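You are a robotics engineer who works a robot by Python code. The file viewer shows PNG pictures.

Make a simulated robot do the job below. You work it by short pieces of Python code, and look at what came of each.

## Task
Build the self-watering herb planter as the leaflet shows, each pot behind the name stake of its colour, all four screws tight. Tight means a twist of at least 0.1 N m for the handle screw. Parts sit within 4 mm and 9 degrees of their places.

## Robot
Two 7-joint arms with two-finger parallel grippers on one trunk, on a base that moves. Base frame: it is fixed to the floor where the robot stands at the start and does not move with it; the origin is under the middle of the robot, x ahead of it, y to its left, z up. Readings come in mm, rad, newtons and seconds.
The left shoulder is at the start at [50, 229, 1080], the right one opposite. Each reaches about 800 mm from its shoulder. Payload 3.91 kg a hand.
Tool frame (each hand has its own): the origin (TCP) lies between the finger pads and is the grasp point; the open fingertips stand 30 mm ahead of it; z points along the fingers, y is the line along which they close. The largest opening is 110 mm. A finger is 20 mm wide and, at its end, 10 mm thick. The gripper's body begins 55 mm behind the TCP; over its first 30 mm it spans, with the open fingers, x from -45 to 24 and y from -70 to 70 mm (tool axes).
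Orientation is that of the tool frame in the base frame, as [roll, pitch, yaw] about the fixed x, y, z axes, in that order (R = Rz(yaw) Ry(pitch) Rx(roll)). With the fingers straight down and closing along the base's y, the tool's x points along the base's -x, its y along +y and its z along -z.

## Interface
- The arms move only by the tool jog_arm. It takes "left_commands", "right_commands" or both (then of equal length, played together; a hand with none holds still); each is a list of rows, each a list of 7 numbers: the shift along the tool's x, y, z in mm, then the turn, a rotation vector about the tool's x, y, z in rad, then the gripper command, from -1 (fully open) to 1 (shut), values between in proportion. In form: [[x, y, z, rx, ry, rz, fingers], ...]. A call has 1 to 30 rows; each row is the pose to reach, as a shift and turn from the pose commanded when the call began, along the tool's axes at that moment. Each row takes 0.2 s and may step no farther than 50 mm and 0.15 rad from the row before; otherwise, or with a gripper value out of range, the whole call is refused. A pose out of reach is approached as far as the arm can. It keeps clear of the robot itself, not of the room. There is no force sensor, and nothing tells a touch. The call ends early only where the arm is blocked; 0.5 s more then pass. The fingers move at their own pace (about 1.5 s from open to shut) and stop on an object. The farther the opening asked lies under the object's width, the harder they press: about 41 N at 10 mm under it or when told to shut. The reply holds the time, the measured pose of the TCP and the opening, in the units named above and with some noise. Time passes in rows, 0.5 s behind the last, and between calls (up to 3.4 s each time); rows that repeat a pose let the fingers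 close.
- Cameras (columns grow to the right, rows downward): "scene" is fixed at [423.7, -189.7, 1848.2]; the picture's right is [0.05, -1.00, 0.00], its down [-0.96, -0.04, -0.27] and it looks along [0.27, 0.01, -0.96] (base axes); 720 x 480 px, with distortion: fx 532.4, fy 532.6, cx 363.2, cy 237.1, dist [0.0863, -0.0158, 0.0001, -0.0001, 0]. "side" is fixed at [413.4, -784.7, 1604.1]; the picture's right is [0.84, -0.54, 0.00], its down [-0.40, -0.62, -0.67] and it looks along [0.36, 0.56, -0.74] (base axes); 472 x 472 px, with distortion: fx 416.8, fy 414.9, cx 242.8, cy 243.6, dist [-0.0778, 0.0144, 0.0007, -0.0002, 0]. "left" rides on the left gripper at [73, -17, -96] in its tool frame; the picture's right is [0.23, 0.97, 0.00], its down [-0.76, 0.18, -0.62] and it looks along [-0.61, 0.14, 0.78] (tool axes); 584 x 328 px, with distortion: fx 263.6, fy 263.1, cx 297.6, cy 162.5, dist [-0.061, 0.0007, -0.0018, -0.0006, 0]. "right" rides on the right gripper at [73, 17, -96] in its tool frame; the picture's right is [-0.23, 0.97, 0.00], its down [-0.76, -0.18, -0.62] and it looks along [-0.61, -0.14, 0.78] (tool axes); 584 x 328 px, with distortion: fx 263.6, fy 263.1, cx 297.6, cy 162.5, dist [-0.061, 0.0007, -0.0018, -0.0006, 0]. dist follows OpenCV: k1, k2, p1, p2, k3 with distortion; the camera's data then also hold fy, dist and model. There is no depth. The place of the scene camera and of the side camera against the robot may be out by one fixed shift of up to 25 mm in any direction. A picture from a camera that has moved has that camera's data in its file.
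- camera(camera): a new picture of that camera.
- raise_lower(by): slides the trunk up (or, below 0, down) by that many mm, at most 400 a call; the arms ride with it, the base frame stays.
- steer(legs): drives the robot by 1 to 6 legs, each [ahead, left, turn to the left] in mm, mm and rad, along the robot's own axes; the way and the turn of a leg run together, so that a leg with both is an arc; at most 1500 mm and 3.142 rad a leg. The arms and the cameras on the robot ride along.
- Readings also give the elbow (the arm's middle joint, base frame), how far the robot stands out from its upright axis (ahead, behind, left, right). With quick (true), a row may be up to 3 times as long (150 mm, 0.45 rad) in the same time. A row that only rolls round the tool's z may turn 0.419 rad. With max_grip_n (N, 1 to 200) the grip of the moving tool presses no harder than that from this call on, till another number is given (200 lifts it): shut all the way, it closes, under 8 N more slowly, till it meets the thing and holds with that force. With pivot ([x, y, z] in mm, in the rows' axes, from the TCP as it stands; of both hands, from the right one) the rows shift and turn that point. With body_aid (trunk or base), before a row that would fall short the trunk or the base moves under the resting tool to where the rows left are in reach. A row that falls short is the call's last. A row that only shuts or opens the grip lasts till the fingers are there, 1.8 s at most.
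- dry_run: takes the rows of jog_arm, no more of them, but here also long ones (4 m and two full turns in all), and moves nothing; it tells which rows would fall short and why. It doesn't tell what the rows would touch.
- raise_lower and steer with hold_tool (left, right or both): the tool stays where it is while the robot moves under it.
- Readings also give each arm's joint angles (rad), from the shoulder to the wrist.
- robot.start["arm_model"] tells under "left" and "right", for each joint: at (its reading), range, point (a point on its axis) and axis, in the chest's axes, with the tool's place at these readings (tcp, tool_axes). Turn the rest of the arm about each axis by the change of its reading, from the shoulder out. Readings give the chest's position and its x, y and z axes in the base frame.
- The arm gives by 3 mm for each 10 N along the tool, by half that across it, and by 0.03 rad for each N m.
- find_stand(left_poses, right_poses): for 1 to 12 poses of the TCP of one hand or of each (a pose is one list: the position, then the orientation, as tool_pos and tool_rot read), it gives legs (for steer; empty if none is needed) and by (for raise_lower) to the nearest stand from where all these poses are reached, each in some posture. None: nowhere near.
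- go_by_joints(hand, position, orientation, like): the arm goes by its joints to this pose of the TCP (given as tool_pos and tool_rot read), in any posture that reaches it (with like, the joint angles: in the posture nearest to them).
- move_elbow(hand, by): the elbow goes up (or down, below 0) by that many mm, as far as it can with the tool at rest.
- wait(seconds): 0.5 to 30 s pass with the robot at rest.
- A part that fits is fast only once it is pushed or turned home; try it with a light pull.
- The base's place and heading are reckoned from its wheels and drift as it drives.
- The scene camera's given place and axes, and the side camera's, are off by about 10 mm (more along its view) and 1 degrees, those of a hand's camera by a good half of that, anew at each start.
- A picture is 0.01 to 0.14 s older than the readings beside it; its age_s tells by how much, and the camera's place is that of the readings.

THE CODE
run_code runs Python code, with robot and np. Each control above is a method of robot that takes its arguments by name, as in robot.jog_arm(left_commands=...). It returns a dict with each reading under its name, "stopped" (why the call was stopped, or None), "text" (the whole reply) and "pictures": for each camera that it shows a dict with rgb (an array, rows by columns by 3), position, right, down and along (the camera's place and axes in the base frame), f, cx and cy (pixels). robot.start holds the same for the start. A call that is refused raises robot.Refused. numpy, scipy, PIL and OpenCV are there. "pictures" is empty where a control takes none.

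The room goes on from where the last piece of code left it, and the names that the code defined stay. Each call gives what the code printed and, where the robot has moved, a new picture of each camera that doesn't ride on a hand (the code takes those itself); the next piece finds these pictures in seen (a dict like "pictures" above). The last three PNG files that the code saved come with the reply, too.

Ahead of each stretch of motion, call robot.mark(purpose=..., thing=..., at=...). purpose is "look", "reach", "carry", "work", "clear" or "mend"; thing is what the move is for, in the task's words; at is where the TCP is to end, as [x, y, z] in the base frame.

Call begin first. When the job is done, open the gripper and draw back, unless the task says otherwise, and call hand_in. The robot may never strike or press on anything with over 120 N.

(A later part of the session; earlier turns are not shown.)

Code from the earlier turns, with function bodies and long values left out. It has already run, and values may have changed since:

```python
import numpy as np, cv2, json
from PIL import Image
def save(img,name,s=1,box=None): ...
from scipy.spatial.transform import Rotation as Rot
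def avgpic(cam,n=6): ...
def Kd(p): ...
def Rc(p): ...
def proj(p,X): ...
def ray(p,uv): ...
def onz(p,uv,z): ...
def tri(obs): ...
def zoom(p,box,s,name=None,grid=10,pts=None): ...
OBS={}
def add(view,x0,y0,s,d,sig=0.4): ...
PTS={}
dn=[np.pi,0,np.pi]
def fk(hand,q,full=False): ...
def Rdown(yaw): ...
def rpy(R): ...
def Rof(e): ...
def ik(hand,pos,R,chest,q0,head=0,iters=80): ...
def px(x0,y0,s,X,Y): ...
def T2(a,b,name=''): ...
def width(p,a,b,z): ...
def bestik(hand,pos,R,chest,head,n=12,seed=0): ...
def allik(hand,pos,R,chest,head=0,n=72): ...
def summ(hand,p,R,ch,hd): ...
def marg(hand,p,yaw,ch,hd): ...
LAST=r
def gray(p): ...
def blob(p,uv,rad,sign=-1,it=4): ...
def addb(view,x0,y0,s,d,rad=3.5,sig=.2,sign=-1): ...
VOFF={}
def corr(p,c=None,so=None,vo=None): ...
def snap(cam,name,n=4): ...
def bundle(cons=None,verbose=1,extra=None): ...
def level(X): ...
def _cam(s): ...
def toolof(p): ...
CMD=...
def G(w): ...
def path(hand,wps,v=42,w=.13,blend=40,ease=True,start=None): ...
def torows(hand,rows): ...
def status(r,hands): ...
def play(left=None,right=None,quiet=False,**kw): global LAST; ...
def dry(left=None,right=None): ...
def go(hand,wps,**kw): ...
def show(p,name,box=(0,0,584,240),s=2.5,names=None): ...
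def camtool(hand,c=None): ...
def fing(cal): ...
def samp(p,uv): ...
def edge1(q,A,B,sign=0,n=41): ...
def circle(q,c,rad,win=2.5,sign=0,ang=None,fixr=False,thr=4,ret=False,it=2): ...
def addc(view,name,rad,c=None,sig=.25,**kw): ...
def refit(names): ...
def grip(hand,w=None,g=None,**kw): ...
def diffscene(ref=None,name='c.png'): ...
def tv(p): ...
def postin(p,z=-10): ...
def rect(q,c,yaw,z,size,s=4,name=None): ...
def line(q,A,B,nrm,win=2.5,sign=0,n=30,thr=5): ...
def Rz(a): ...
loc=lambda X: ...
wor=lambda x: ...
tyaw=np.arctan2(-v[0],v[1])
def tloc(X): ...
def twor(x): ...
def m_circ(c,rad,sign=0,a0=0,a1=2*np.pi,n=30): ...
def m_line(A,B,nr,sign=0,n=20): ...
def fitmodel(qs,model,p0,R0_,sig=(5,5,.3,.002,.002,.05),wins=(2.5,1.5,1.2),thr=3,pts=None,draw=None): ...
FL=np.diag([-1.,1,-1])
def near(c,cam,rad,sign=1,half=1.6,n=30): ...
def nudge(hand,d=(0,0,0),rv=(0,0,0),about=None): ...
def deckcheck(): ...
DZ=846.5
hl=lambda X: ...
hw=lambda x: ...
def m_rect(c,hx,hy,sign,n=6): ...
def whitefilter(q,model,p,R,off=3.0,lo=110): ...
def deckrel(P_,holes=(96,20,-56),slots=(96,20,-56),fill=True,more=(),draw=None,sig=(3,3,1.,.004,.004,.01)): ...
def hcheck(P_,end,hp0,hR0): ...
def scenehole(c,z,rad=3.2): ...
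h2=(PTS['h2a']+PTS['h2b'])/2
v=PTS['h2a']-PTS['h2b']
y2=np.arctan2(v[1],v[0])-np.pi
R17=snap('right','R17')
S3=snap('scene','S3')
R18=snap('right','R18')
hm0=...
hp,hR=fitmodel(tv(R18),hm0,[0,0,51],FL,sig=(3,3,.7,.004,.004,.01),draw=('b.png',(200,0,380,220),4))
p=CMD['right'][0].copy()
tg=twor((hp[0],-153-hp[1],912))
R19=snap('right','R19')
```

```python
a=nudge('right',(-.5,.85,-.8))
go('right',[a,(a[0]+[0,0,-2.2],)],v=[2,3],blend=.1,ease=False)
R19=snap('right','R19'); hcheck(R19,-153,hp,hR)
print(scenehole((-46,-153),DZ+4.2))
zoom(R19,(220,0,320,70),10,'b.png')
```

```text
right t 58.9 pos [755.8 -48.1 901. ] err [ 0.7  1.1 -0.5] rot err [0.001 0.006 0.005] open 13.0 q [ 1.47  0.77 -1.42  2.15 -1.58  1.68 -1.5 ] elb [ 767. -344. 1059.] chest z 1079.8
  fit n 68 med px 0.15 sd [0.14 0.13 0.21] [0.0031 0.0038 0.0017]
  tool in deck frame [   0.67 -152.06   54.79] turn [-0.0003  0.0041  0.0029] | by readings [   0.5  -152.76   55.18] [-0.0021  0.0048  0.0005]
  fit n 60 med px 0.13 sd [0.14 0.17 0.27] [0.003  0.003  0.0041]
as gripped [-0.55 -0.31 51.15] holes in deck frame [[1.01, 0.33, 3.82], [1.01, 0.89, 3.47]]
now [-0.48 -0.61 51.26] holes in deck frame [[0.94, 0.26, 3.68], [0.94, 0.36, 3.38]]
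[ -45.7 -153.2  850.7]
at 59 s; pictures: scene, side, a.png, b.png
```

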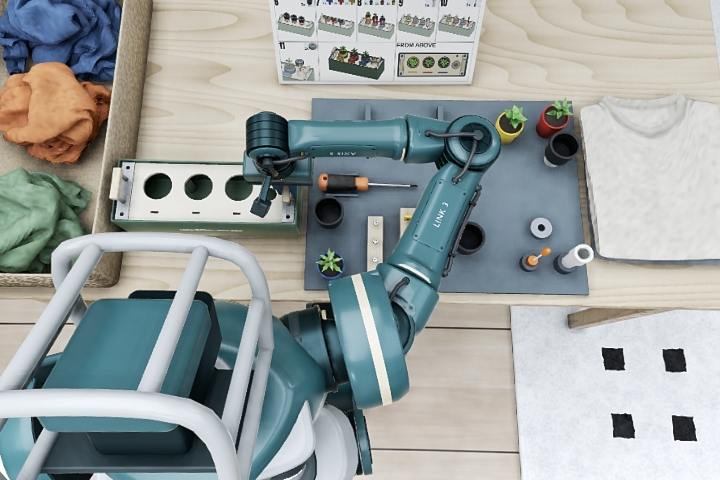

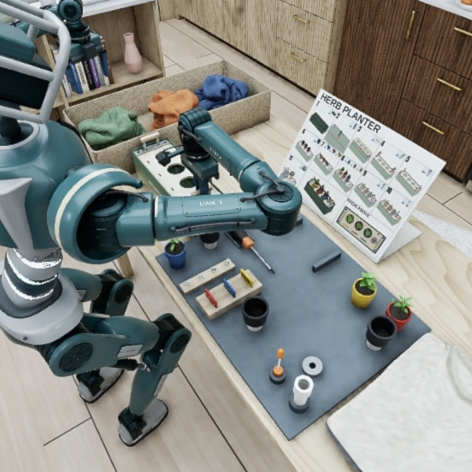

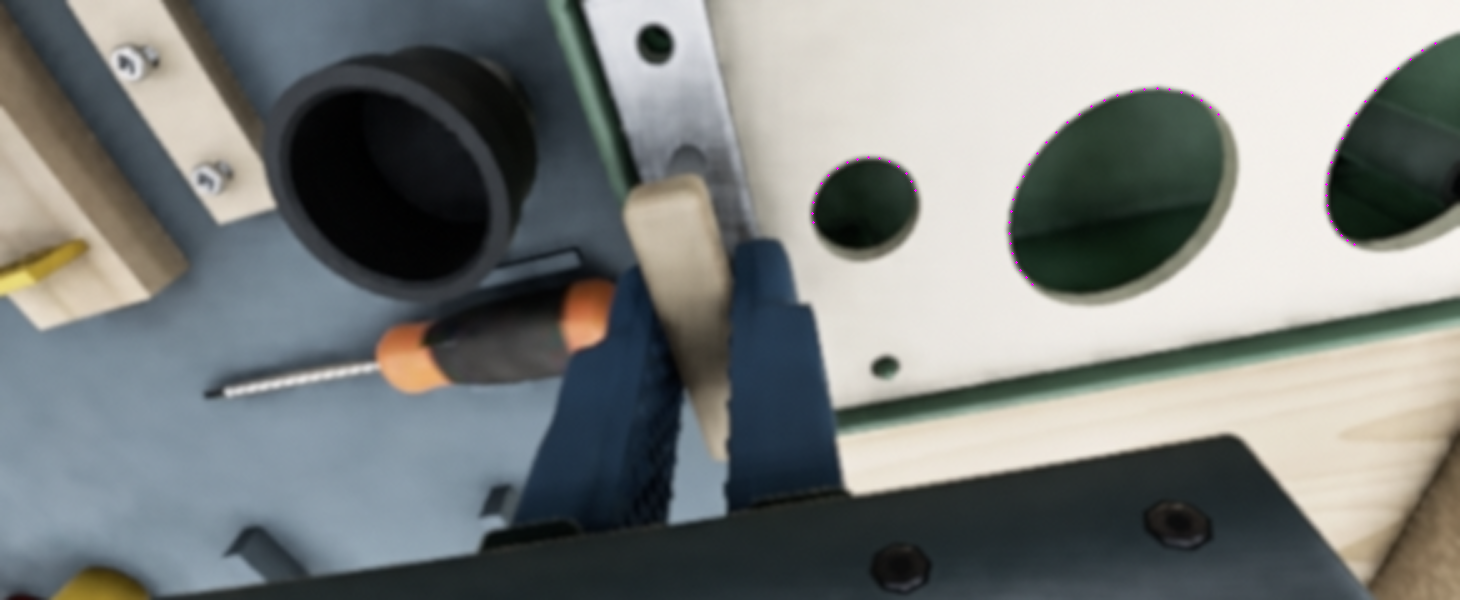

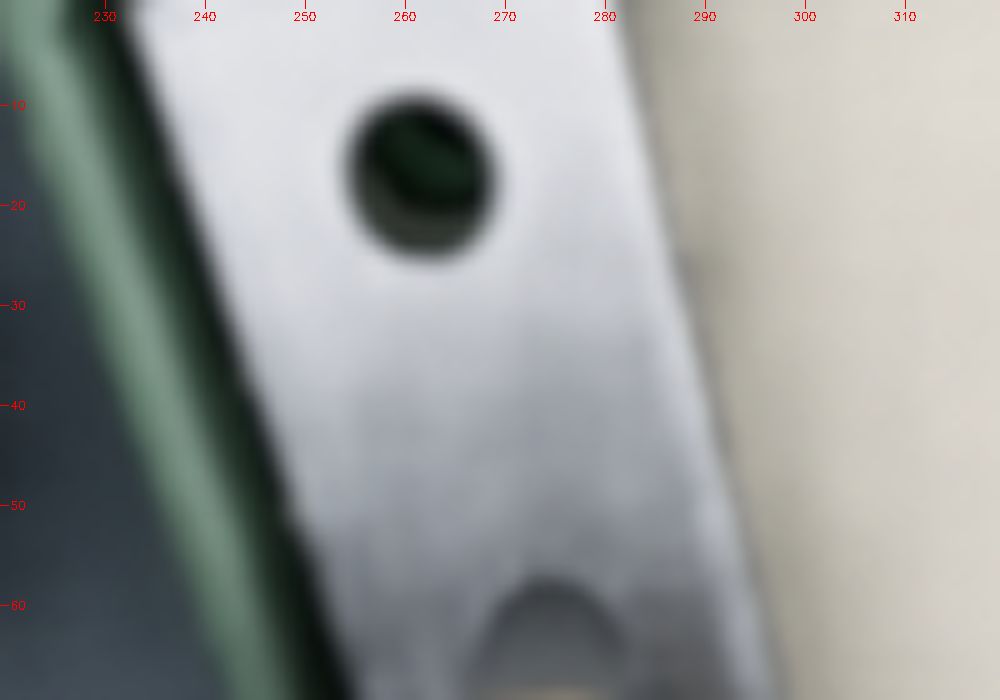

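```python
go('right',[nudge('right',(-.8,-.1,-.2))],v=2)
R19=snap('right','R19'); hcheck(R19,-153,hp,hR)
print(scenehole((-46,-153),DZ+4.2))
zoom(R19,(220,0,320,70),10,'b.png')
```

```text
right t 59.3 pos [755.4 -48.8 901.9] err [1.1 0.5 0.6] rot err [0.001 0.006 0.005] open 13.0 q [ 1.47  0.77 -1.42  2.15 -1.58  1.68 -1.5 ] elb [ 767. -344. 1059.] chest z 1079.9
  fit n 69 med px 0.17 sd [0.14 0.13 0.22] [0.0032 0.0038 0.0017]
  tool in deck frame [-8.00e-02 -1.52e+02  5.48e+01] turn [0.0014 0.0026 0.0034] | by readings [  -0.75 -151.94   55.67] [-0.0004  0.0033 -0.0006]
  fit n 60 med px 0.13 sd [0.13 0.16 0.27] [0.003  0.003  0.0041]
as gripped [-0.55 -0.31 51.15] holes in deck frame [[0.34, 0.45, 3.75], [0.34, 1.07, 3.55]]
now [-0.5  -0.59 51.26] holes in deck frame [[0.29, 0.39, 3.62], [0.29, 0.56, 3.46]]
[ -46.2 -152.9  850.7]
at 59 s; pictures: scene, side, a.png, b.png
```

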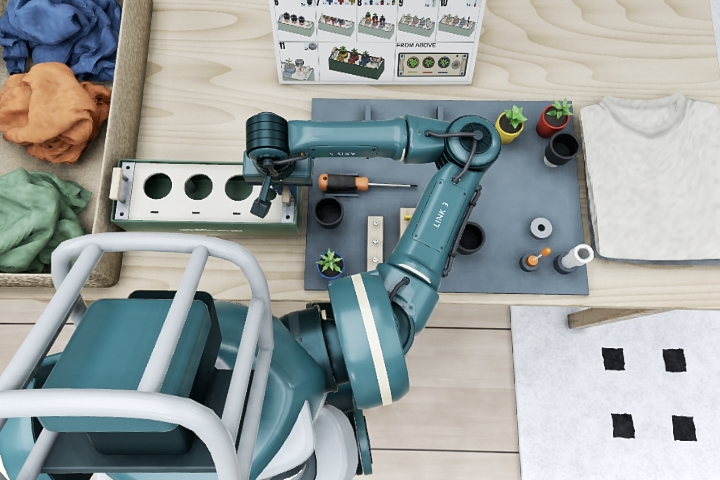

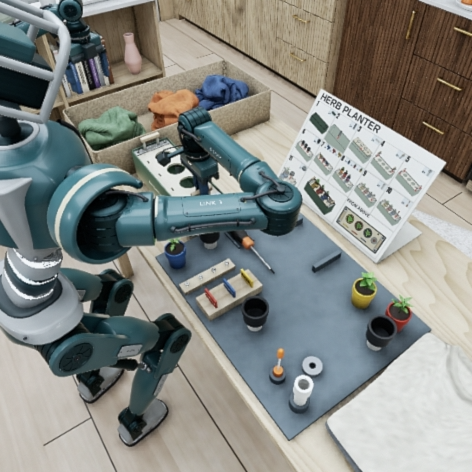

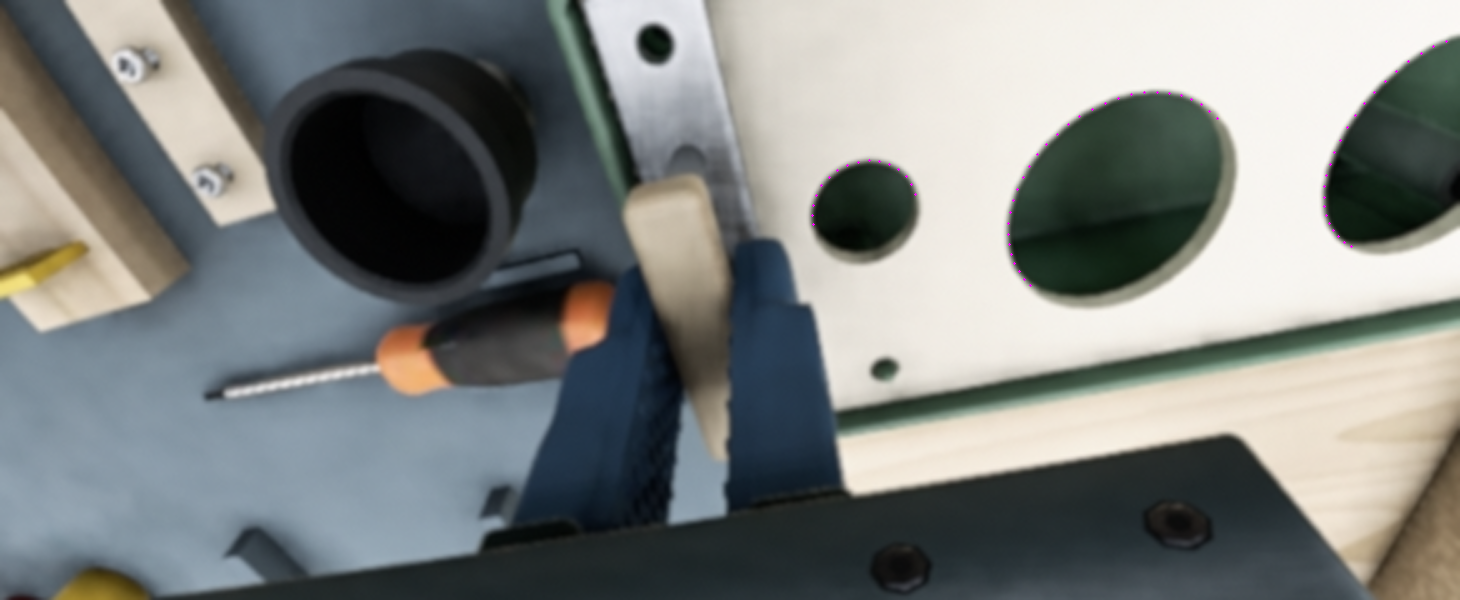

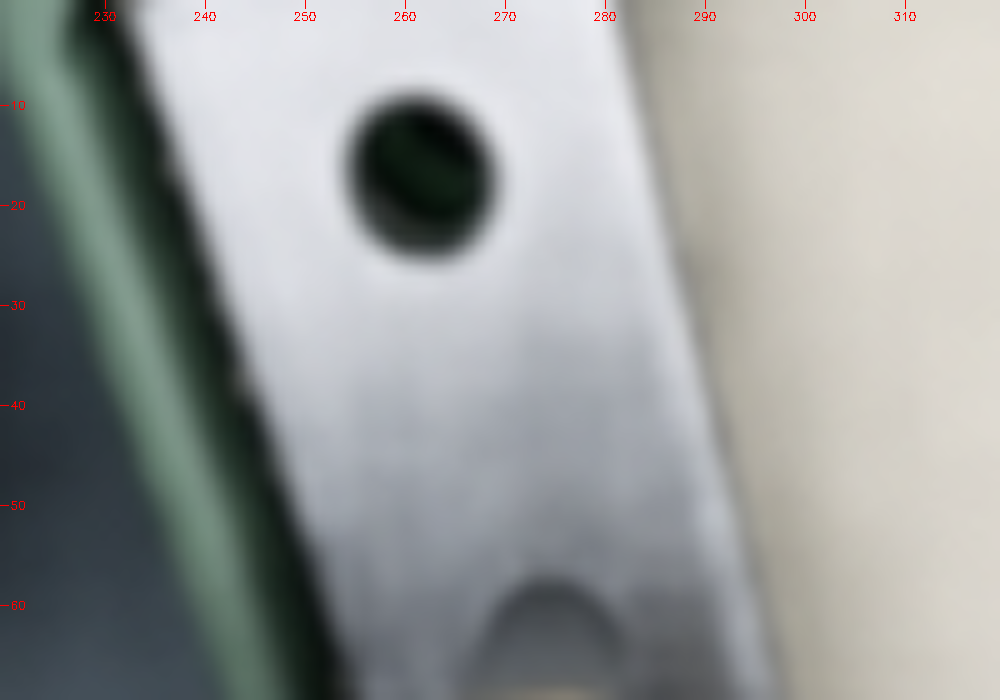

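```python
CH=np.array(LAST['chest position']); HD=.2945; print(CH)
HOLES={'FL':(-46,153),'BL':(46,153),'FR':(-46,-153),'BR':(46,-153)}
Z=(1080,1130,1180,1230,1280)
for n in('s1','s2','s3','s4'):
    print(n,[[round(float(marg('right',list(PTS[n][:2])+[z_],ya,(CH[0],CH[1],z),HD)),2) for z in Z] for ya,z_ in((0,808),(0,910))])
for n,c in HOLES.items():
    print(n,'right',[round(float(marg('right',twor(c+(890,)),0,(CH[0],CH[1],z),HD)),2) for z in Z],[round(float(marg('right',twor(c+(930,)),0,(CH[0],CH[1],z),HD)),2) for z in Z],'left drive',[round(float(marg('left',twor(c+(1035,)),-1.,(CH[0],CH[1],z),HD)),2) for z in Z])
print('sd',[round(float(marg('right',[811,-160,795],-1.57,(CH[0],CH[1],z),HD)),2) for z in Z])
print(robot.find_stand(right_poses=[[950,-270,1200]+dn,[1000,-270,1100]+dn])['text'])
Image.fromarray(np.hstack([zoom(R19,(35,10,105,90),10,grid=0)])).save('a.png')
```

```text
[ 368.3  -19.  1079.9]
s1 [[-1.0, -1.0, -1.0, 0.14, 0.19], [-1.0, -1.0, -1.0, -1.0, -1.0]]
s2 [[-1.0, -1.0, 0.07, 0.21, 0.32], [-1.0, -1.0, -1.0, -1.0, 0.06]]
s3 [[-1.0, 0.06, 0.17, 0.3, 0.45], [-1.0, -1.0, -1.0, 0.05, 0.16]]
s4 [[0.1, 0.17, 0.28, 0.4, 0.55], [0.06, 0.06, 0.1, 0.17, 0.27]]
FL right [0.14, 0.14, 0.13, 0.12, 0.08] [0.14, 0.14, 0.14, 0.13, 0.11] left drive [0.47, 0.52, 0.48, 0.47, 0.49]
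BL right [0.12, 0.11, 0.09, 0.04, -1.0] [0.11, 0.12, 0.11, 0.08, -1.0] left drive [0.51, 0.52, 0.57, 0.64, 0.67]
FR right [0.21, 0.23, 0.27, 0.35, 0.45] [0.22, 0.21, 0.23, 0.29, 0.37] left drive [0.28, 0.27, 0.27, 0.27, 0.27]
BR right [0.51, 0.53, 0.57, 0.64, 0.73] [0.52, 0.52, 0.53, 0.58, 0.66] left drive [0.15, 0.17, 0.18, 0.18, 0.17]
sd [0.45, 0.52, 0.61, 0.73, 0.74]
legs: []
by: 200.0
at 59 s; pictures: scene, side, a.png
```

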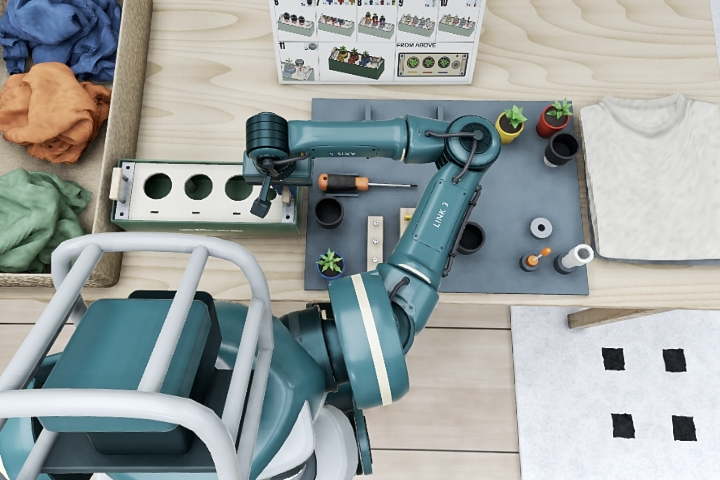

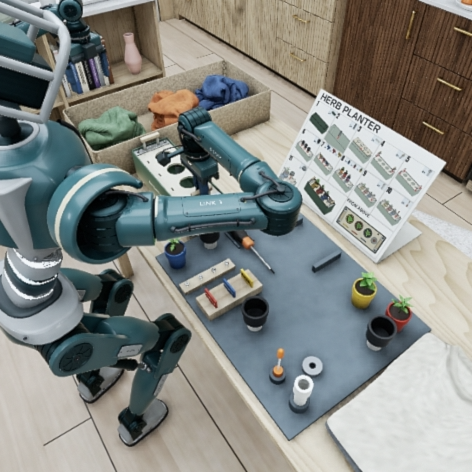

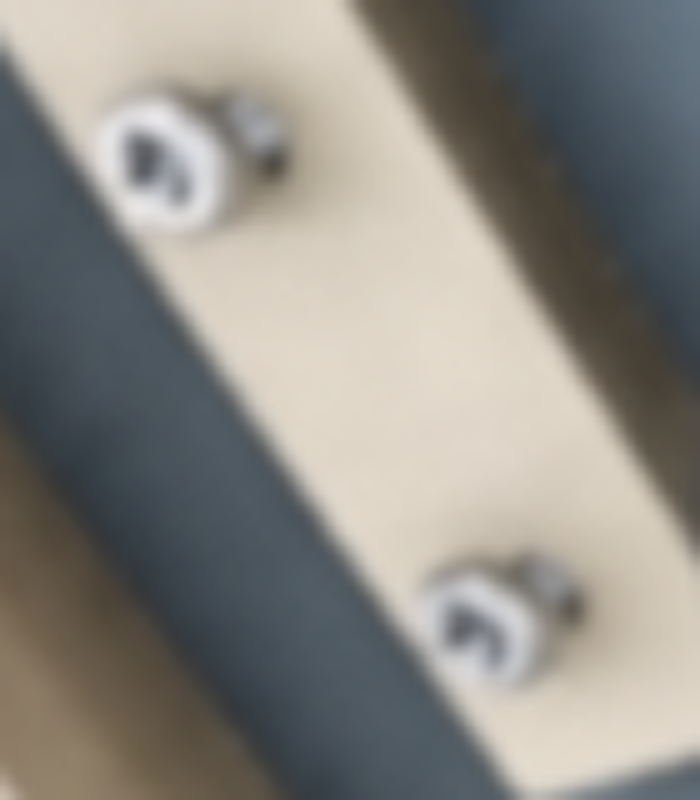

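```python
q=camtool('right')
def onplane(q,uv,n,d):
    v=ray(q,uv); n=np.array(n,float); s=(d-q['position']@n)/(v@n); return q['position']+v*s[:,None]
print('far edge',np.round(onplane(q,[(197.2,149.7),(180,185),(161,224)],(0,1,0),-55),1).tolist())
print('outer side',np.round(onplane(q,[(409,77),(427,97),(445,99),(478,131),(508,165)],(1,0,0),10),1).tolist())
print('near edge +y',np.round(onplane(q,[(389.3,77.3),(425,127),(467,175)],(0,1,0),55),1).tolist(), 'far',np.round(onplane(q,[(390.3,112),(411,150),(430,183)],(0,1,0),55),1).tolist())
def trunk(by):
    global LAST
    z0=LAST['chest position'][2]; r=robot.raise_lower(by=by); LAST=r
    for h_ in CMD: CMD[h_][0]=CMD[h_][0]+[0,0,by]
    print('trunk moved',r['chest position'][2]-z0); status(r,['left','right']); return r
p=CMD['right'][0].copy()
robot.mark(purpose='clear',thing='handle',at=[p[0],p[1],p[2]+105])
grip('right',26,quiet=True)
trunk(105)
print(scenehole((-46,-153),DZ+4),scenehole((46,-153),DZ+4))
s=PTS['s4']
rows=path('right',[([s[0],s[1]+5,862],Rdown(-np.pi/2),G(24))])
more=path('right',[([s[0],s[1],812],),([s[0],s[1],940],),(twor((46,153,950)),Rdown(tyaw-np.pi)),(twor((46,153,888)),)],start=rows[-1])
dry(right=rows+more)
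```

```text
far edge [[-8.9, -55.0, 29.6], [-9.1, -55.0, 0.0], [-9.1, -55.0, -24.2]]
outer side [[10.0, 63.0, 25.4], [10.0, 63.1, 3.8], [10.0, 68.5, -0.4], [10.0, 69.1, -23.8], [10.0, 68.5, -40.8]]
near edge +y [[9.9, 55.0, 29.6], [9.9, 55.0, -16.1], [13.2, 55.0, -44.8]] far [[-9.1, 55.0, 29.3], [-9.8, 55.0, -3.5], [-9.1, 55.0, -24.7]]
trunk moved 72.40000000000009
left t 63.0 pos [ 660.5  449.2 1114.9] err [  0.5  -0.8 -30.1] rot err [-0.002  0.002 -0.003] open 110.0 q [ 1.93  1.19 -1.53  1.77  1.79 -1.91 -0.88] elb [ 388.  521. 1200.] chest z 1152.2
right t 63.0 pos [753.9 -49.5 977.4] err [ -0.4  -0.2 -28.9] rot err [ 0.004 -0.003  0.004] open 26.2 q [ 1.48  0.77 -1.42  2.16 -1.58  1.68 -1.49] elb [ 766. -351. 1134.] chest z 1152.2
STOPPED the arm was blocked (the scanner: something stands in the trunk's way); the commanded pose is now the measured one clock: 63.0
left_tool_pos: [660.5, 449.2, 1114.9]
left_tool_rot: [-3.139, 0.001, 1.939]
left_opening: 110.0
left_joint angles: [1.932, 1.19, -1.532, 1.766, 1.787, -1.909, -0.881]
left_elbow: [387.5, 520.7, 1199.7]
right_tool_pos: [753.9, -49.5, 977.4]
right_tool_rot: [3.141, 0.005, -3.112]
right_opening: 26.2
right_joint angles: [1.48, 0.771, -1.424, 2.164, -1.585, 1.677, -1.489]
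right_elbow: [766.0, -351.0, 1133.8]
trunk travel left (down, up): [-376.0, 127.0]
robot x, y, heading: [365.9, -17.6, 0.294]
stands out: [486.0, 295.0, 571.0, 493.0]
chest position: [368.8, -18.6, 1152.2]
chest axes: [[0.9569, 0.2903, 0.0], [-0.2903, 0.9569, 0.0], [0.0, 0.0, 1.0]]
stopped: the arm was blocked (the scanner: something stands in the trunk's way); the commanded pose is now the measured one
[ -46.3 -152.9  850.5] [  51.1 -150.5  850.5]
DRY every row is in reach
at 63 s; pictures: scene, side
```

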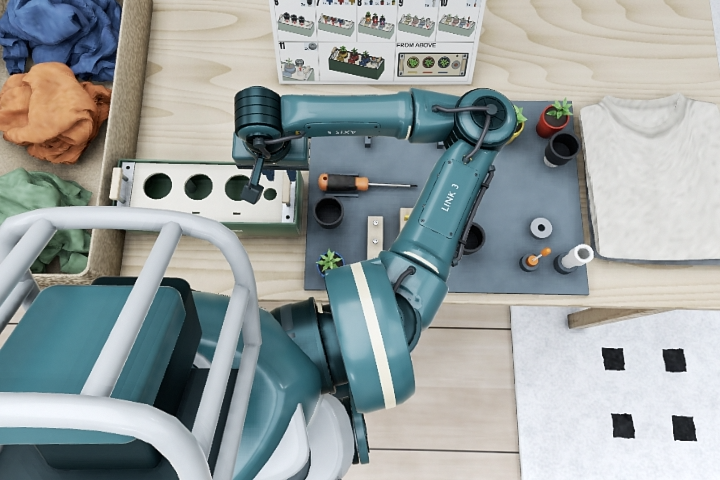

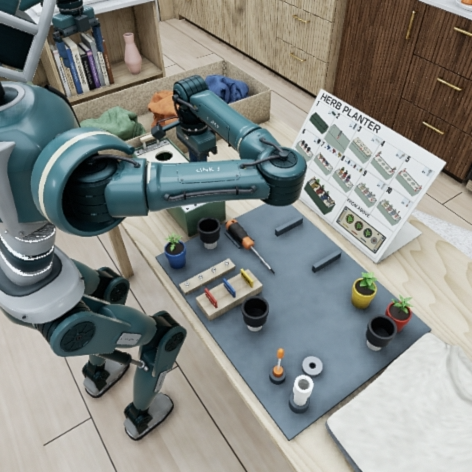

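```python
def resync(r=None):
    r=r or LAST
    for h_ in CMD: CMD[h_][0]=np.array(r[h_+'_tool_pos']); CMD[h_][1]=Rof(r[h_+'_tool_rot'])
resync()
s=PTS['s4']
rows=path('right',[([s[0]+5,s[1]+20,905],Rdown(-1.4),G(26)),([s[0],s[1]+3,850],Rdown(-np.pi/2))],blend=20)
more=path('right',[([s[0],s[1],812],),([s[0]+10,s[1],930],),(twor((46,153,950)),Rdown(tyaw-np.pi)),(twor((46,153,888)),)],start=rows[-1])
r=dry(right=rows+more)
assert 'every row' in r['text']
robot.mark(purpose='reach',thing='screw',at=[s[0],s[1],813])
play(right=rows)
R20=snap('right','R20',6); show(R20,'a.png'); zoom(R20,(130,40,360,150),6,'b.png')
print(scenehole((-46,-153),DZ+4),scenehole((46,-153),DZ+4))
```

```text
DRY right hand would fall short: row 28, 29, 30 (row 28: joint 7 at its end (1 is at the shoulder); short by 9.0 mm and 1.868 rad; another posture of the arm reaches the last pose; with body_aid the robot looks for a place from which the rows are in reach)
Traceback (most recent call last):
  File "code54", line 10, in <module>
    assert 'every row' in r['text']
           ^^^^^^^^^^^^^^^^^^^^^^^^
AssertionError
at 63 s; pictures: scene, side
```

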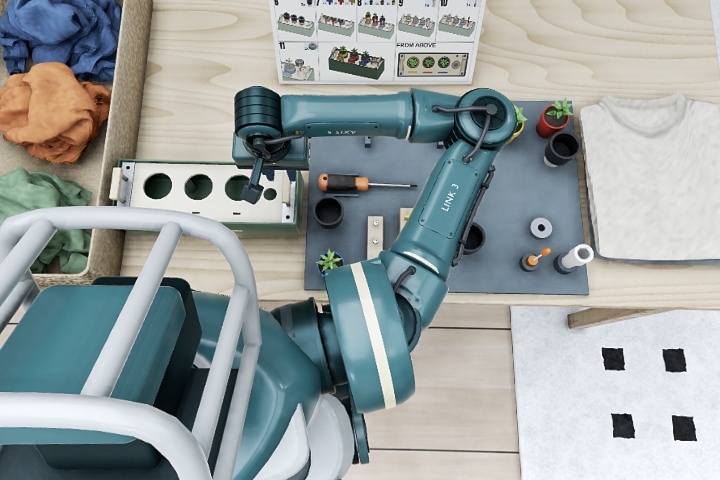

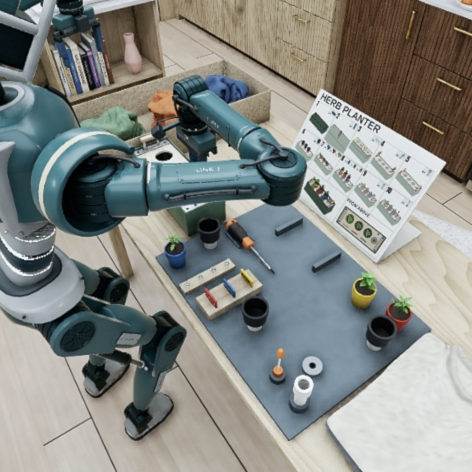

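```python
def torows(hand,rows):
    p0,R0_,_=CMD[hand]; out=[]; prev=np.zeros(3)
    for p,R,g in rows:
        rv=Rot.from_matrix(R0_.T@R).as_rotvec(); a=np.linalg.norm(rv)
        ax=rv/a if a>1e-6 else (prev/np.linalg.norm(prev) if np.linalg.norm(prev)>1e-6 else np.array([0,0,1.]))
        rv=min((ax*(a+2*np.pi*k) for k in(-2,-1,0,1,2)),key=lambda c:np.linalg.norm(c-prev)); prev=rv
        out.append(list(map(float,np.r_[R0_.T@(p-p0),rv,g])))
    return out
r=dry(right=rows+more)
assert 'every row' in r['text']
robot.mark(purpose='reach',thing='screw',at=[s[0],s[1],813])
play(right=rows)
R20=snap('right','R20',6); show(R20,'a.png'); zoom(R20,(130,40,360,150),6,'b.png')
print(scenehole((-46,-153),DZ+4),scenehole((46,-153),DZ+4))
```

```text
DRY every row is in reach
right t 66.1 pos [ 723.8 -215.   850.3] err [-0.4  0.7  0.3] rot err [-0.008  0.006 -0.009] open 26.2 q [ 1.09  1.38 -1.55  2.36 -1.96  1.33 -0.24] elb [ 637. -489. 1119.] chest z 1156.8
[ -46.3 -152.8  850.5] [  46.2 -153.1  850.5]
at 66 s; pictures: scene, side, a.png, b.png
```

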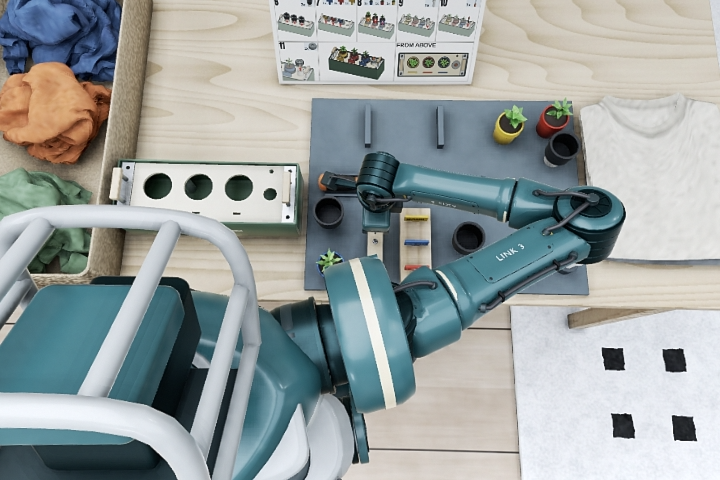

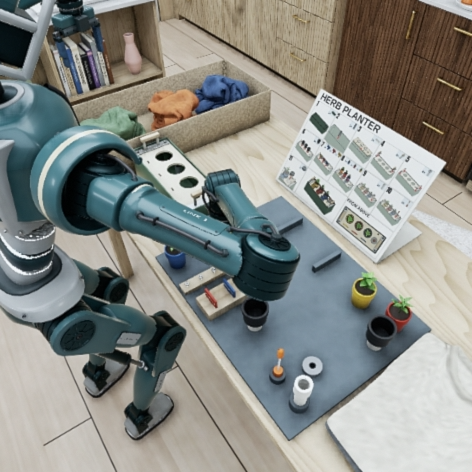

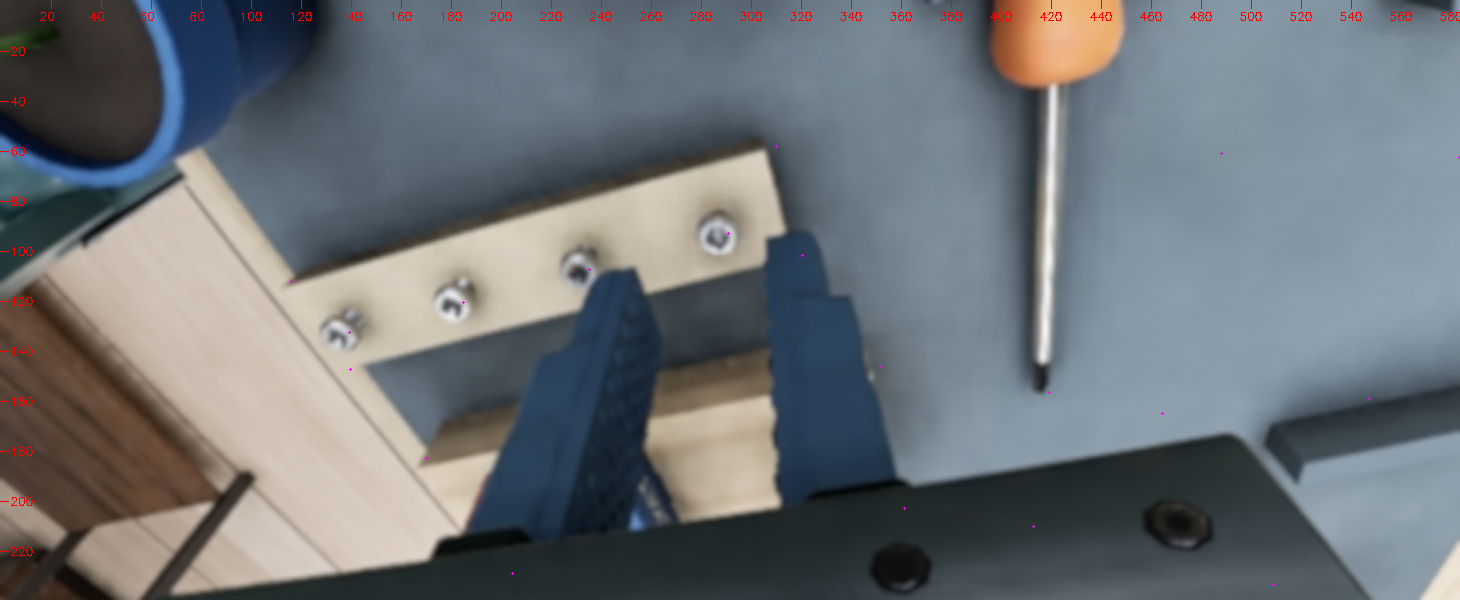

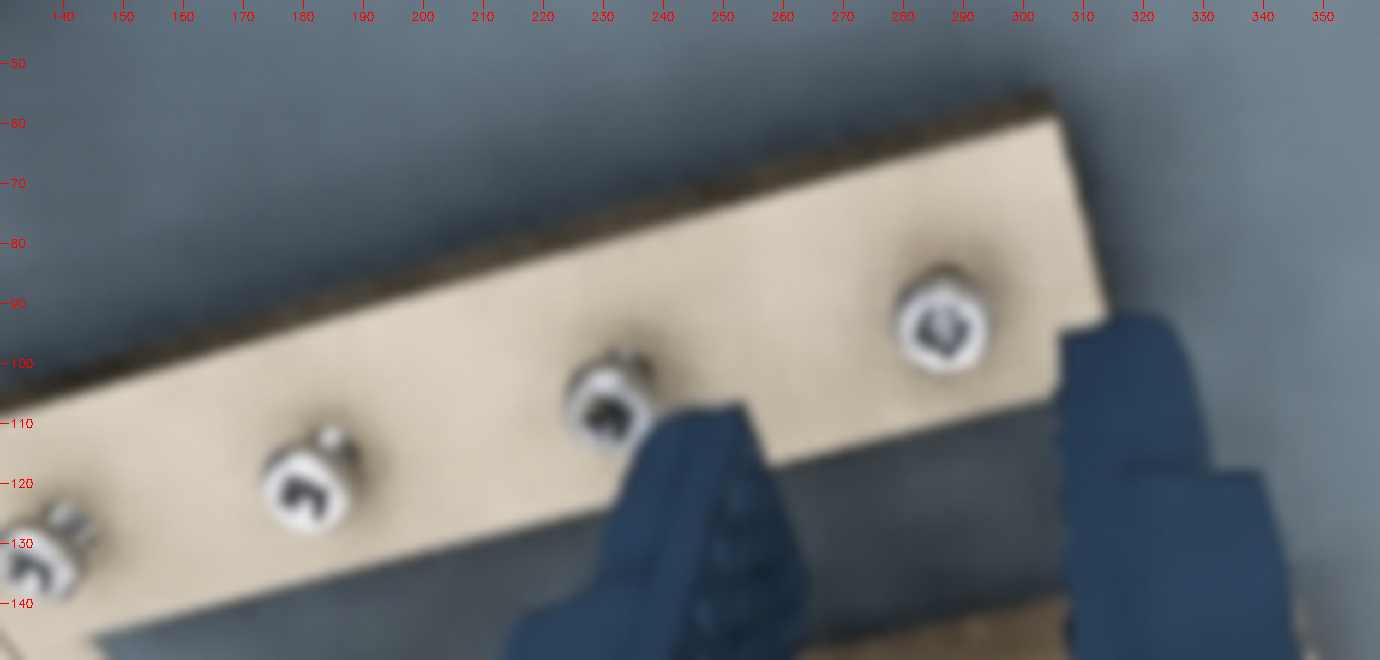

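```python
add('R20',130,40,6,dict(s4=(943,333),s3=(607,413),s2=(305,494),s1=(32,567),sbBL=(1057,118)),.35)
add('R20',0,0,2.5,dict(sbFL=(287,286),sbFR=(321,378),sdtip=(1042,392)),.5); OBS.pop(('R20','sbFR'))
add('R19',35,10,10,dict(s3=(160,165),s4=(478,630),sbBR=(525,800)),.35); add('R19',0,0,2.5,dict(sdtip=(205,396),sbBL=(283,207)),.6); OBS.pop(('R19','sbBL'))
add('R14',0,20,9,dict(s4=(910,368),s3=(578,505),s2=(283,637),sbBL=(1013,88),sbBR=(1238,437)),.35)
add('R5',0,20,9,dict(s2=(47,252),s3=(303,553),s4=(546,826)),.4)
for v in('S0','D0','L0','R0'):
    for n in('s1','s2','s3','s4','sbBL','sbBR','sbFL','sbFR'):
        if (v,n) in OBS: OBS[(v,n)]=OBS[(v,n)][:2]+(.7,)
VSIG=(.0022,.8)
refit(['s1','s2','s3','s4','sbBL','sbBR','sbFL','sdtip','matFL','h1a','pFR'])
print({k:np.round(v,3).tolist() for k,v in VOFF.items() if k in('R20','R19','R14','R5','R10')})
def truetool(p):
    q=corr(p,np.zeros(6)); return toolof(q)
Tp,TR=truetool(R20); print(Tp,CMD['right'][0],'screw in tool',TR.T@(PTS['s4']-Tp))
print(circle(corr(R20),PTS['s4']-[0,0,1],5,win=1.5,ang=np.linspace(-3.4,.3,30)))
```

```text
cost 77.6 n 242
scene [-0.0194  0.0095  0.0017] [ 8.2  8.2 32.3] +- [0.0024 0.0017 0.0011] [1.9 2.5 1.1]
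side [-0.0039 -0.0024  0.0069] [-2.1 16.4 -6.9] +- [0.0021 0.0018 0.0015] [2.  2.4 1.5]
left [-0.002  -0.0011 -0.0047] [ 5.9  6.2 -2.9] +- [0.0037 0.0029 0.002 ] [0.5 0.6 0.6]
right [-0.0067 -0.0029 -0.0014] [7.7 3.2 5.4] +- [0.002  0.0015 0.0013] [0.3 0.4 0.5]
{'0': [-0.671, 1.744, -0.004], 'A': [0.0, 0.0, 0.0]}
h1a [ 854.5 -231.9  771.1] [0.4 0.4 0.8] {}
matFL [587.8 -83.3 764.5] [0.7 0.8 0.9] {}
pFR [709.3 -51.3 840.3] [0.4 0.4 0.7] {'D0': [0.7, 0.6]}
s1 [ 609.5 -221.7  787.9] [0.6 0.6 0.8] {'R0': [1.0, 0.5]}
s2 [ 647.3 -220.7  788. ] [0.5 0.5 0.8] {'D0': [0.1, -0.6], 'R0': [0.5, 0.3]}
s3 [ 685.3 -219.5  788. ] [0.4 0.5 0.7] {'D0': [0.1, -0.8]}
s4 [ 723.4 -218.6  788.2] [0.4 0.5 0.7] {'D0': [-0.1, -1.0]}
sbBL [ 739.3 -202.9  778.9] [0.5 0.4 0.9] {}
sbBR [ 739.9 -233.2  778.7] [0.5 0.5 0.8] {'S0': [0.1, 0.6]}
sbFL [ 594.9 -207.5  776.8] [1.  0.7 1.2] {'S0': [0.6, 0.0], 'D0': [0.6, 0.1]}
sdtip [ 810.9 -302.   773.5] [0.5 0.6 0.9] {'R19': [0.1, 0.6]}
{'R5': [0.001, -0.0, -0.0, -0.397, 0.218, -0.247], 'R10': [-0.0, 0.002, 0.0, -0.585, -0.591, -0.065], 'R14': [0.0, 0.0, 0.001, 0.232, 0.304, 0.192], 'R20': [-0.0, -0.002, 0.001, 1.494, -0.355, -0.412], 'R19': [-0.0, -0.0, 0.0, -0.176, 0.174, 0.256]}
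[ 723.80791992 -216.62519105  849.78570002] [ 724.15123483 -215.69419201  850.        ] screw in tool [-1.52040725 -0.14681522 61.62576585]
(array([ 723.2309866 , -219.40213954,  787.17356153]), np.float64(4.519289436521238), np.float64(0.0926013322297834), 30)
at 66 s; pictures: none, as the robot has not moved
```

```python
robot.mark(purpose='reach',thing='screw',at=[723.8,-216.5,813.5])
d=PTS['s4']-Tp
go('right',[(CMD['right'][0]+[d[0],d[1]+1.2,-36.3],None,G(20))],v=14)
R21=snap('right','R21',6)
zoom(R21,(230,70,340,150),10,'a.png',pts=proj(tv(R21),[[-1.2,0,25.3],[10,10,30],[10,-10,30]]))
print(np.round(circle(tv(R21),[-1.2,0,26.3],4.6,win=1.5,ang=np.linspace(0,2*np.pi,40))[0],2))
```

```text
right t 67.4 pos [ 724.5 -215.6  813.6] err [ 0.8  0.9 -0.1] rot err [-0.006  0.006  0.002] open 20.3 q [ 1.02  1.34 -1.6   2.29 -2.06  1.25 -0.24] elb [ 643. -486. 1108.] chest z 1156.8
[-1.29  0.64 26.3 ]
at 67 s; pictures: scene, side, a.png
```

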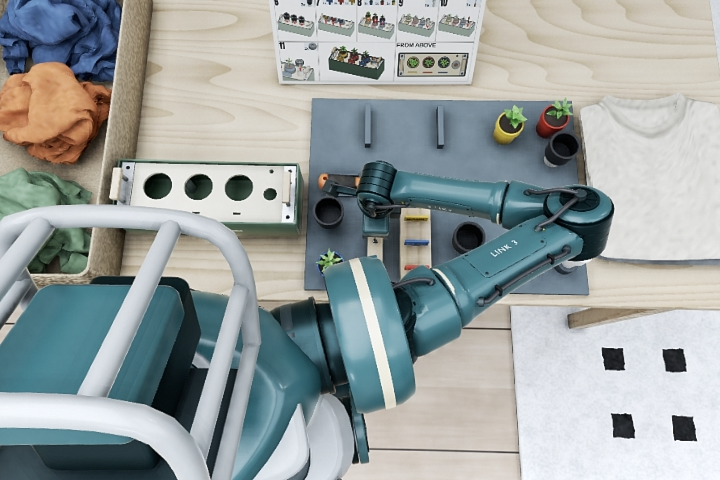

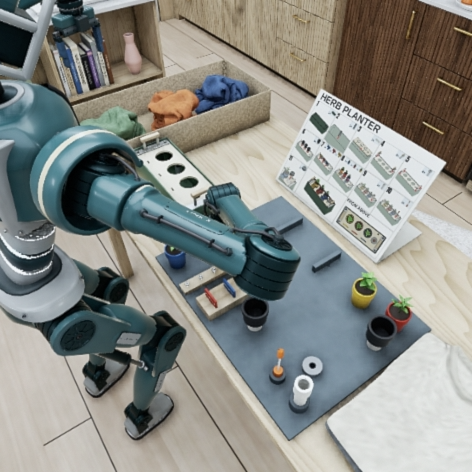

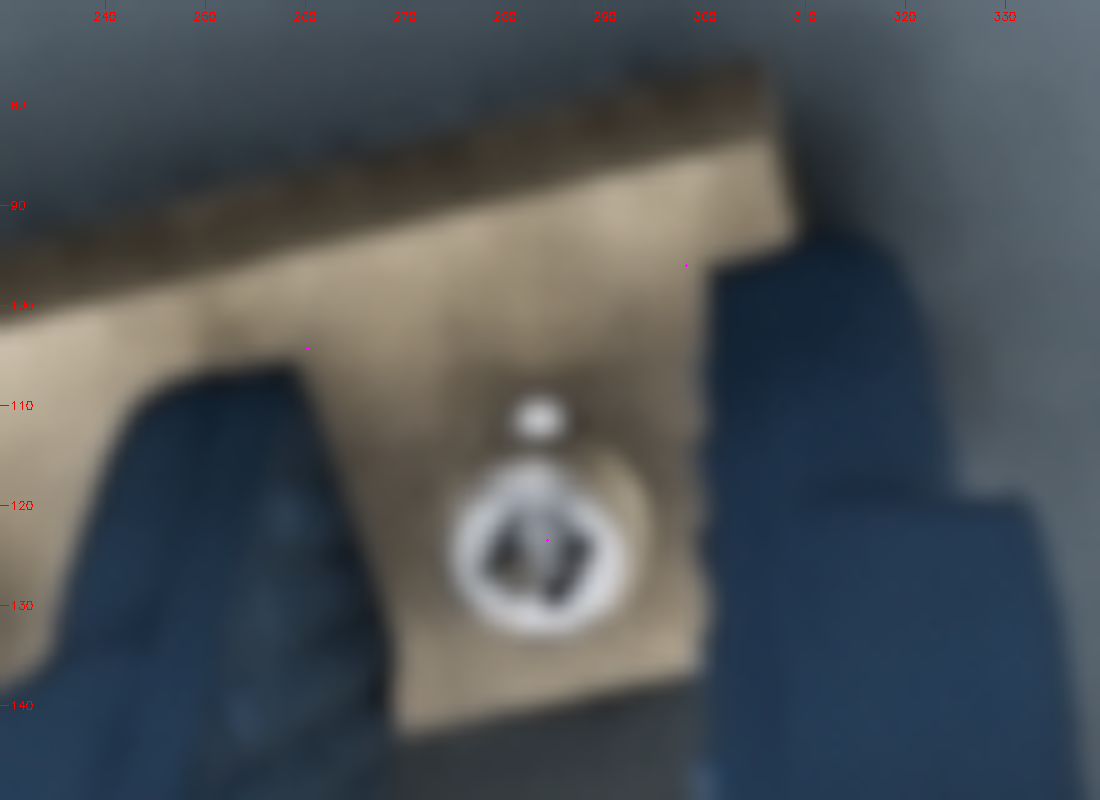

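```python
grip('right',0,max_grip_n=20)
R22=snap('right','R22',6)
assert 6<LAST['right_opening']<11
p=CMD['right'][0].copy(); tg=twor((46-1.5,153,912))
robot.mark(purpose='carry',thing='screw',at=[tg[0],tg[1],888])
rows=path('right',[([p[0],p[1],845],),([p[0]+45,p[1]+45,925],Rdown(-1.8)),(twor((46,110,950)),Rdown(tyaw-np.pi)),(twor((45,153,946)),),(tg,)],v=[15,40,42,25,18],blend=18)
print(np.round(tloc([a[0] for a in rows]))[-14:].tolist())
r=dry(right=rows); assert 'every row' in r['text']
play(right=rows)
R23=snap('right','R23',6); zoom(R23,(0,0,584,240),2.5,'a.png',grid=20)
Image.fromarray(np.hstack([zoom(x,(250,70,320,150),10) for x in(R22,R23)])).save('b.png')
```

```text
right t 68.3 pos [ 724.5 -215.6  813.7] err [0.8 0.9 0. ] rot err [-0.005  0.006 -0.005] open 9.5 q [ 1.01  1.34 -1.6   2.29 -2.06  1.25 -0.23] elb [ 643. -486. 1108.] chest z 1156.8
[[16.0, -205.0, 930.0], [20.0, -167.0, 932.0], [23.0, -129.0, 934.0], [27.0, -92.0, 937.0], [30.0, -54.0, 939.0], [34.0, -16.0, 942.0], [38.0, 22.0, 944.0], [41.0, 59.0, 947.0], [45.0, 96.0, 949.0], [46.0, 126.0, 948.0], [45.0, 147.0, 944.0], [45.0, 153.0, 930.0], [45.0, 153.0, 917.0], [44.0, 153.0, 912.0]]
DRY every row is in reach
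right t 72.8 pos [794.2 254.7 911.3] err [ 2.9 -2.3 -0.7] rot err [-0.002  0.005 -0.001] open 9.5 q [ 1.4  -0.28 -1.46  0.84 -1.8   1.58  1.38] elb [ 728.  -38. 1102.] chest z 1154.1
at 73 s; pictures: scene, side, a.png, b.png
```

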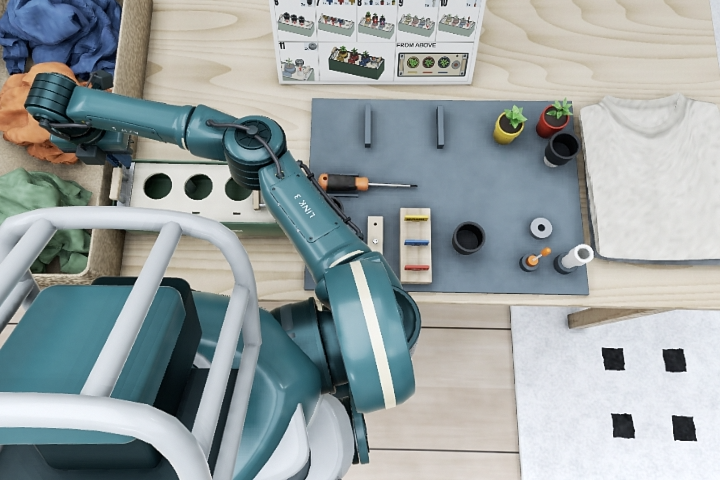

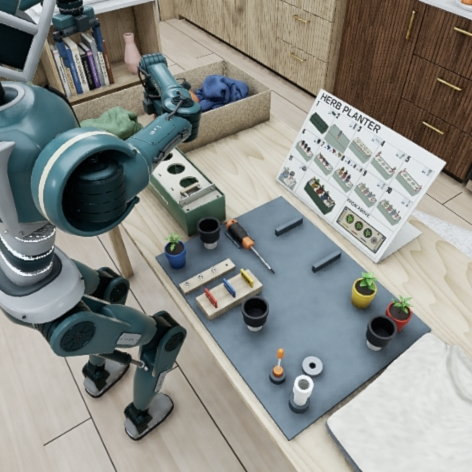

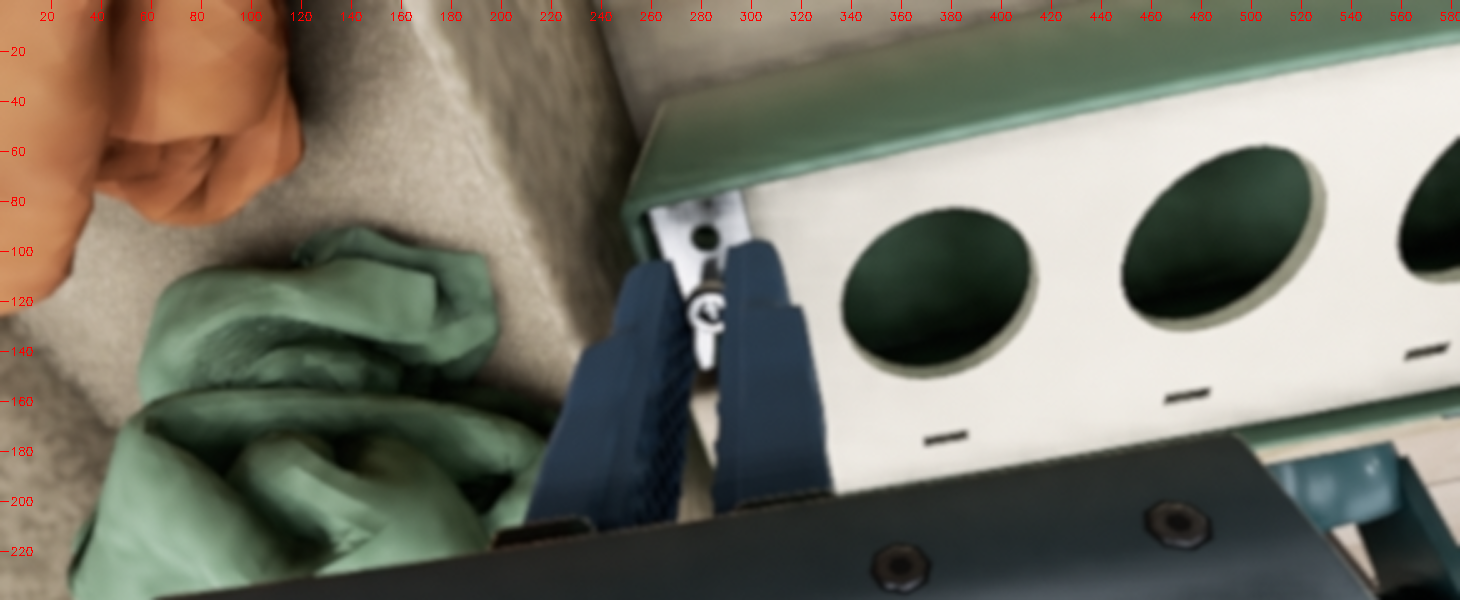

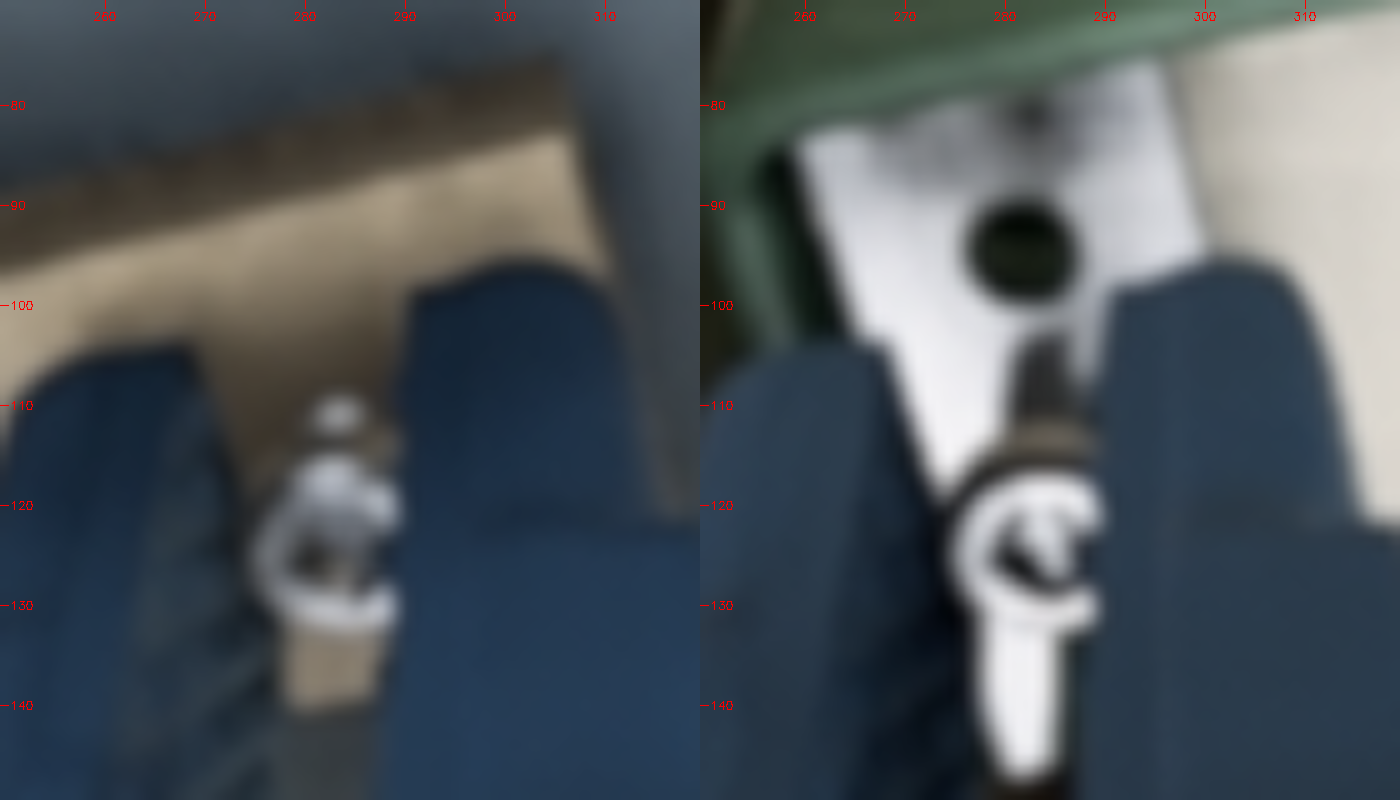

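```python
q=tv(R23)
hd=circle(q,[-1.5,-.3,25.6],4.5,win=1.3,sign=-1,ang=np.r_[np.linspace(-2.9,.6,25)]);print('head',hd)
print('head c',onz(q,[(283.3,124.5)],25.3))
for z in(42,44,46,48,50): print(z,np.round(onz(q,[(284.3,102.3),(280.3,107),(286.5,107)],z),2).tolist())
def holerel(P_,c,r0=3.45):
    p,R=deckrel(P_); W=p+R@np.r_[c,4.0]; q=tv(P_)
    o=circle(q,W,r0,win=1.5,sign=1); print('  hole in tool: by deck',np.round(W,2),'seen',np.round(o[0],2),'r',round(o[1],2),'res',round(o[2],2)); return o[0],p,R
H_,p_,R_=holerel(R23,(46,153))
```

```text
head (array([-2.55260173, -0.21306041, 25.6       ]), np.float64(5.035798416334825), np.float64(0.03883372083723913), 23)
head c [[-1.62155204 -0.63566529 25.3       ]]
42 [[2.72, 0.33, 42.0], [0.43, -2.63, 42.0], [-0.37, 0.79, 42.0]]
44 [[1.8, -0.01, 44.0], [-0.53, -3.01, 44.0], [-1.34, 0.46, 44.0]]
46 [[0.88, -0.34, 46.0], [-1.49, -3.39, 46.0], [-2.31, 0.13, 46.0]]
48 [[-0.05, -0.68, 48.0], [-2.44, -3.77, 48.0], [-3.28, -0.2, 48.0]]
50 [[-0.97, -1.02, 50.0], [-3.4, -4.15, 50.0], [-4.25, -0.53, 50.0]]
  fit n 126 med px 0.1 sd [0.12 0.1  0.16] [0.0017 0.0019 0.0012]
  tool in deck frame [ 46.49 149.88  64.28] turn [-0.0099 -0.0033 -3.1399] | by readings [ 44.76 150.77  65.23] [-9.2000e-03 -1.0000e-04 -3.1404e+00]
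  hole in tool: by deck [-0.11 -3.25 60.28] seen [-0.5  -2.99 60.28] r 3.51 res 0.05
at 73 s; pictures: none, as the robot has not moved
```

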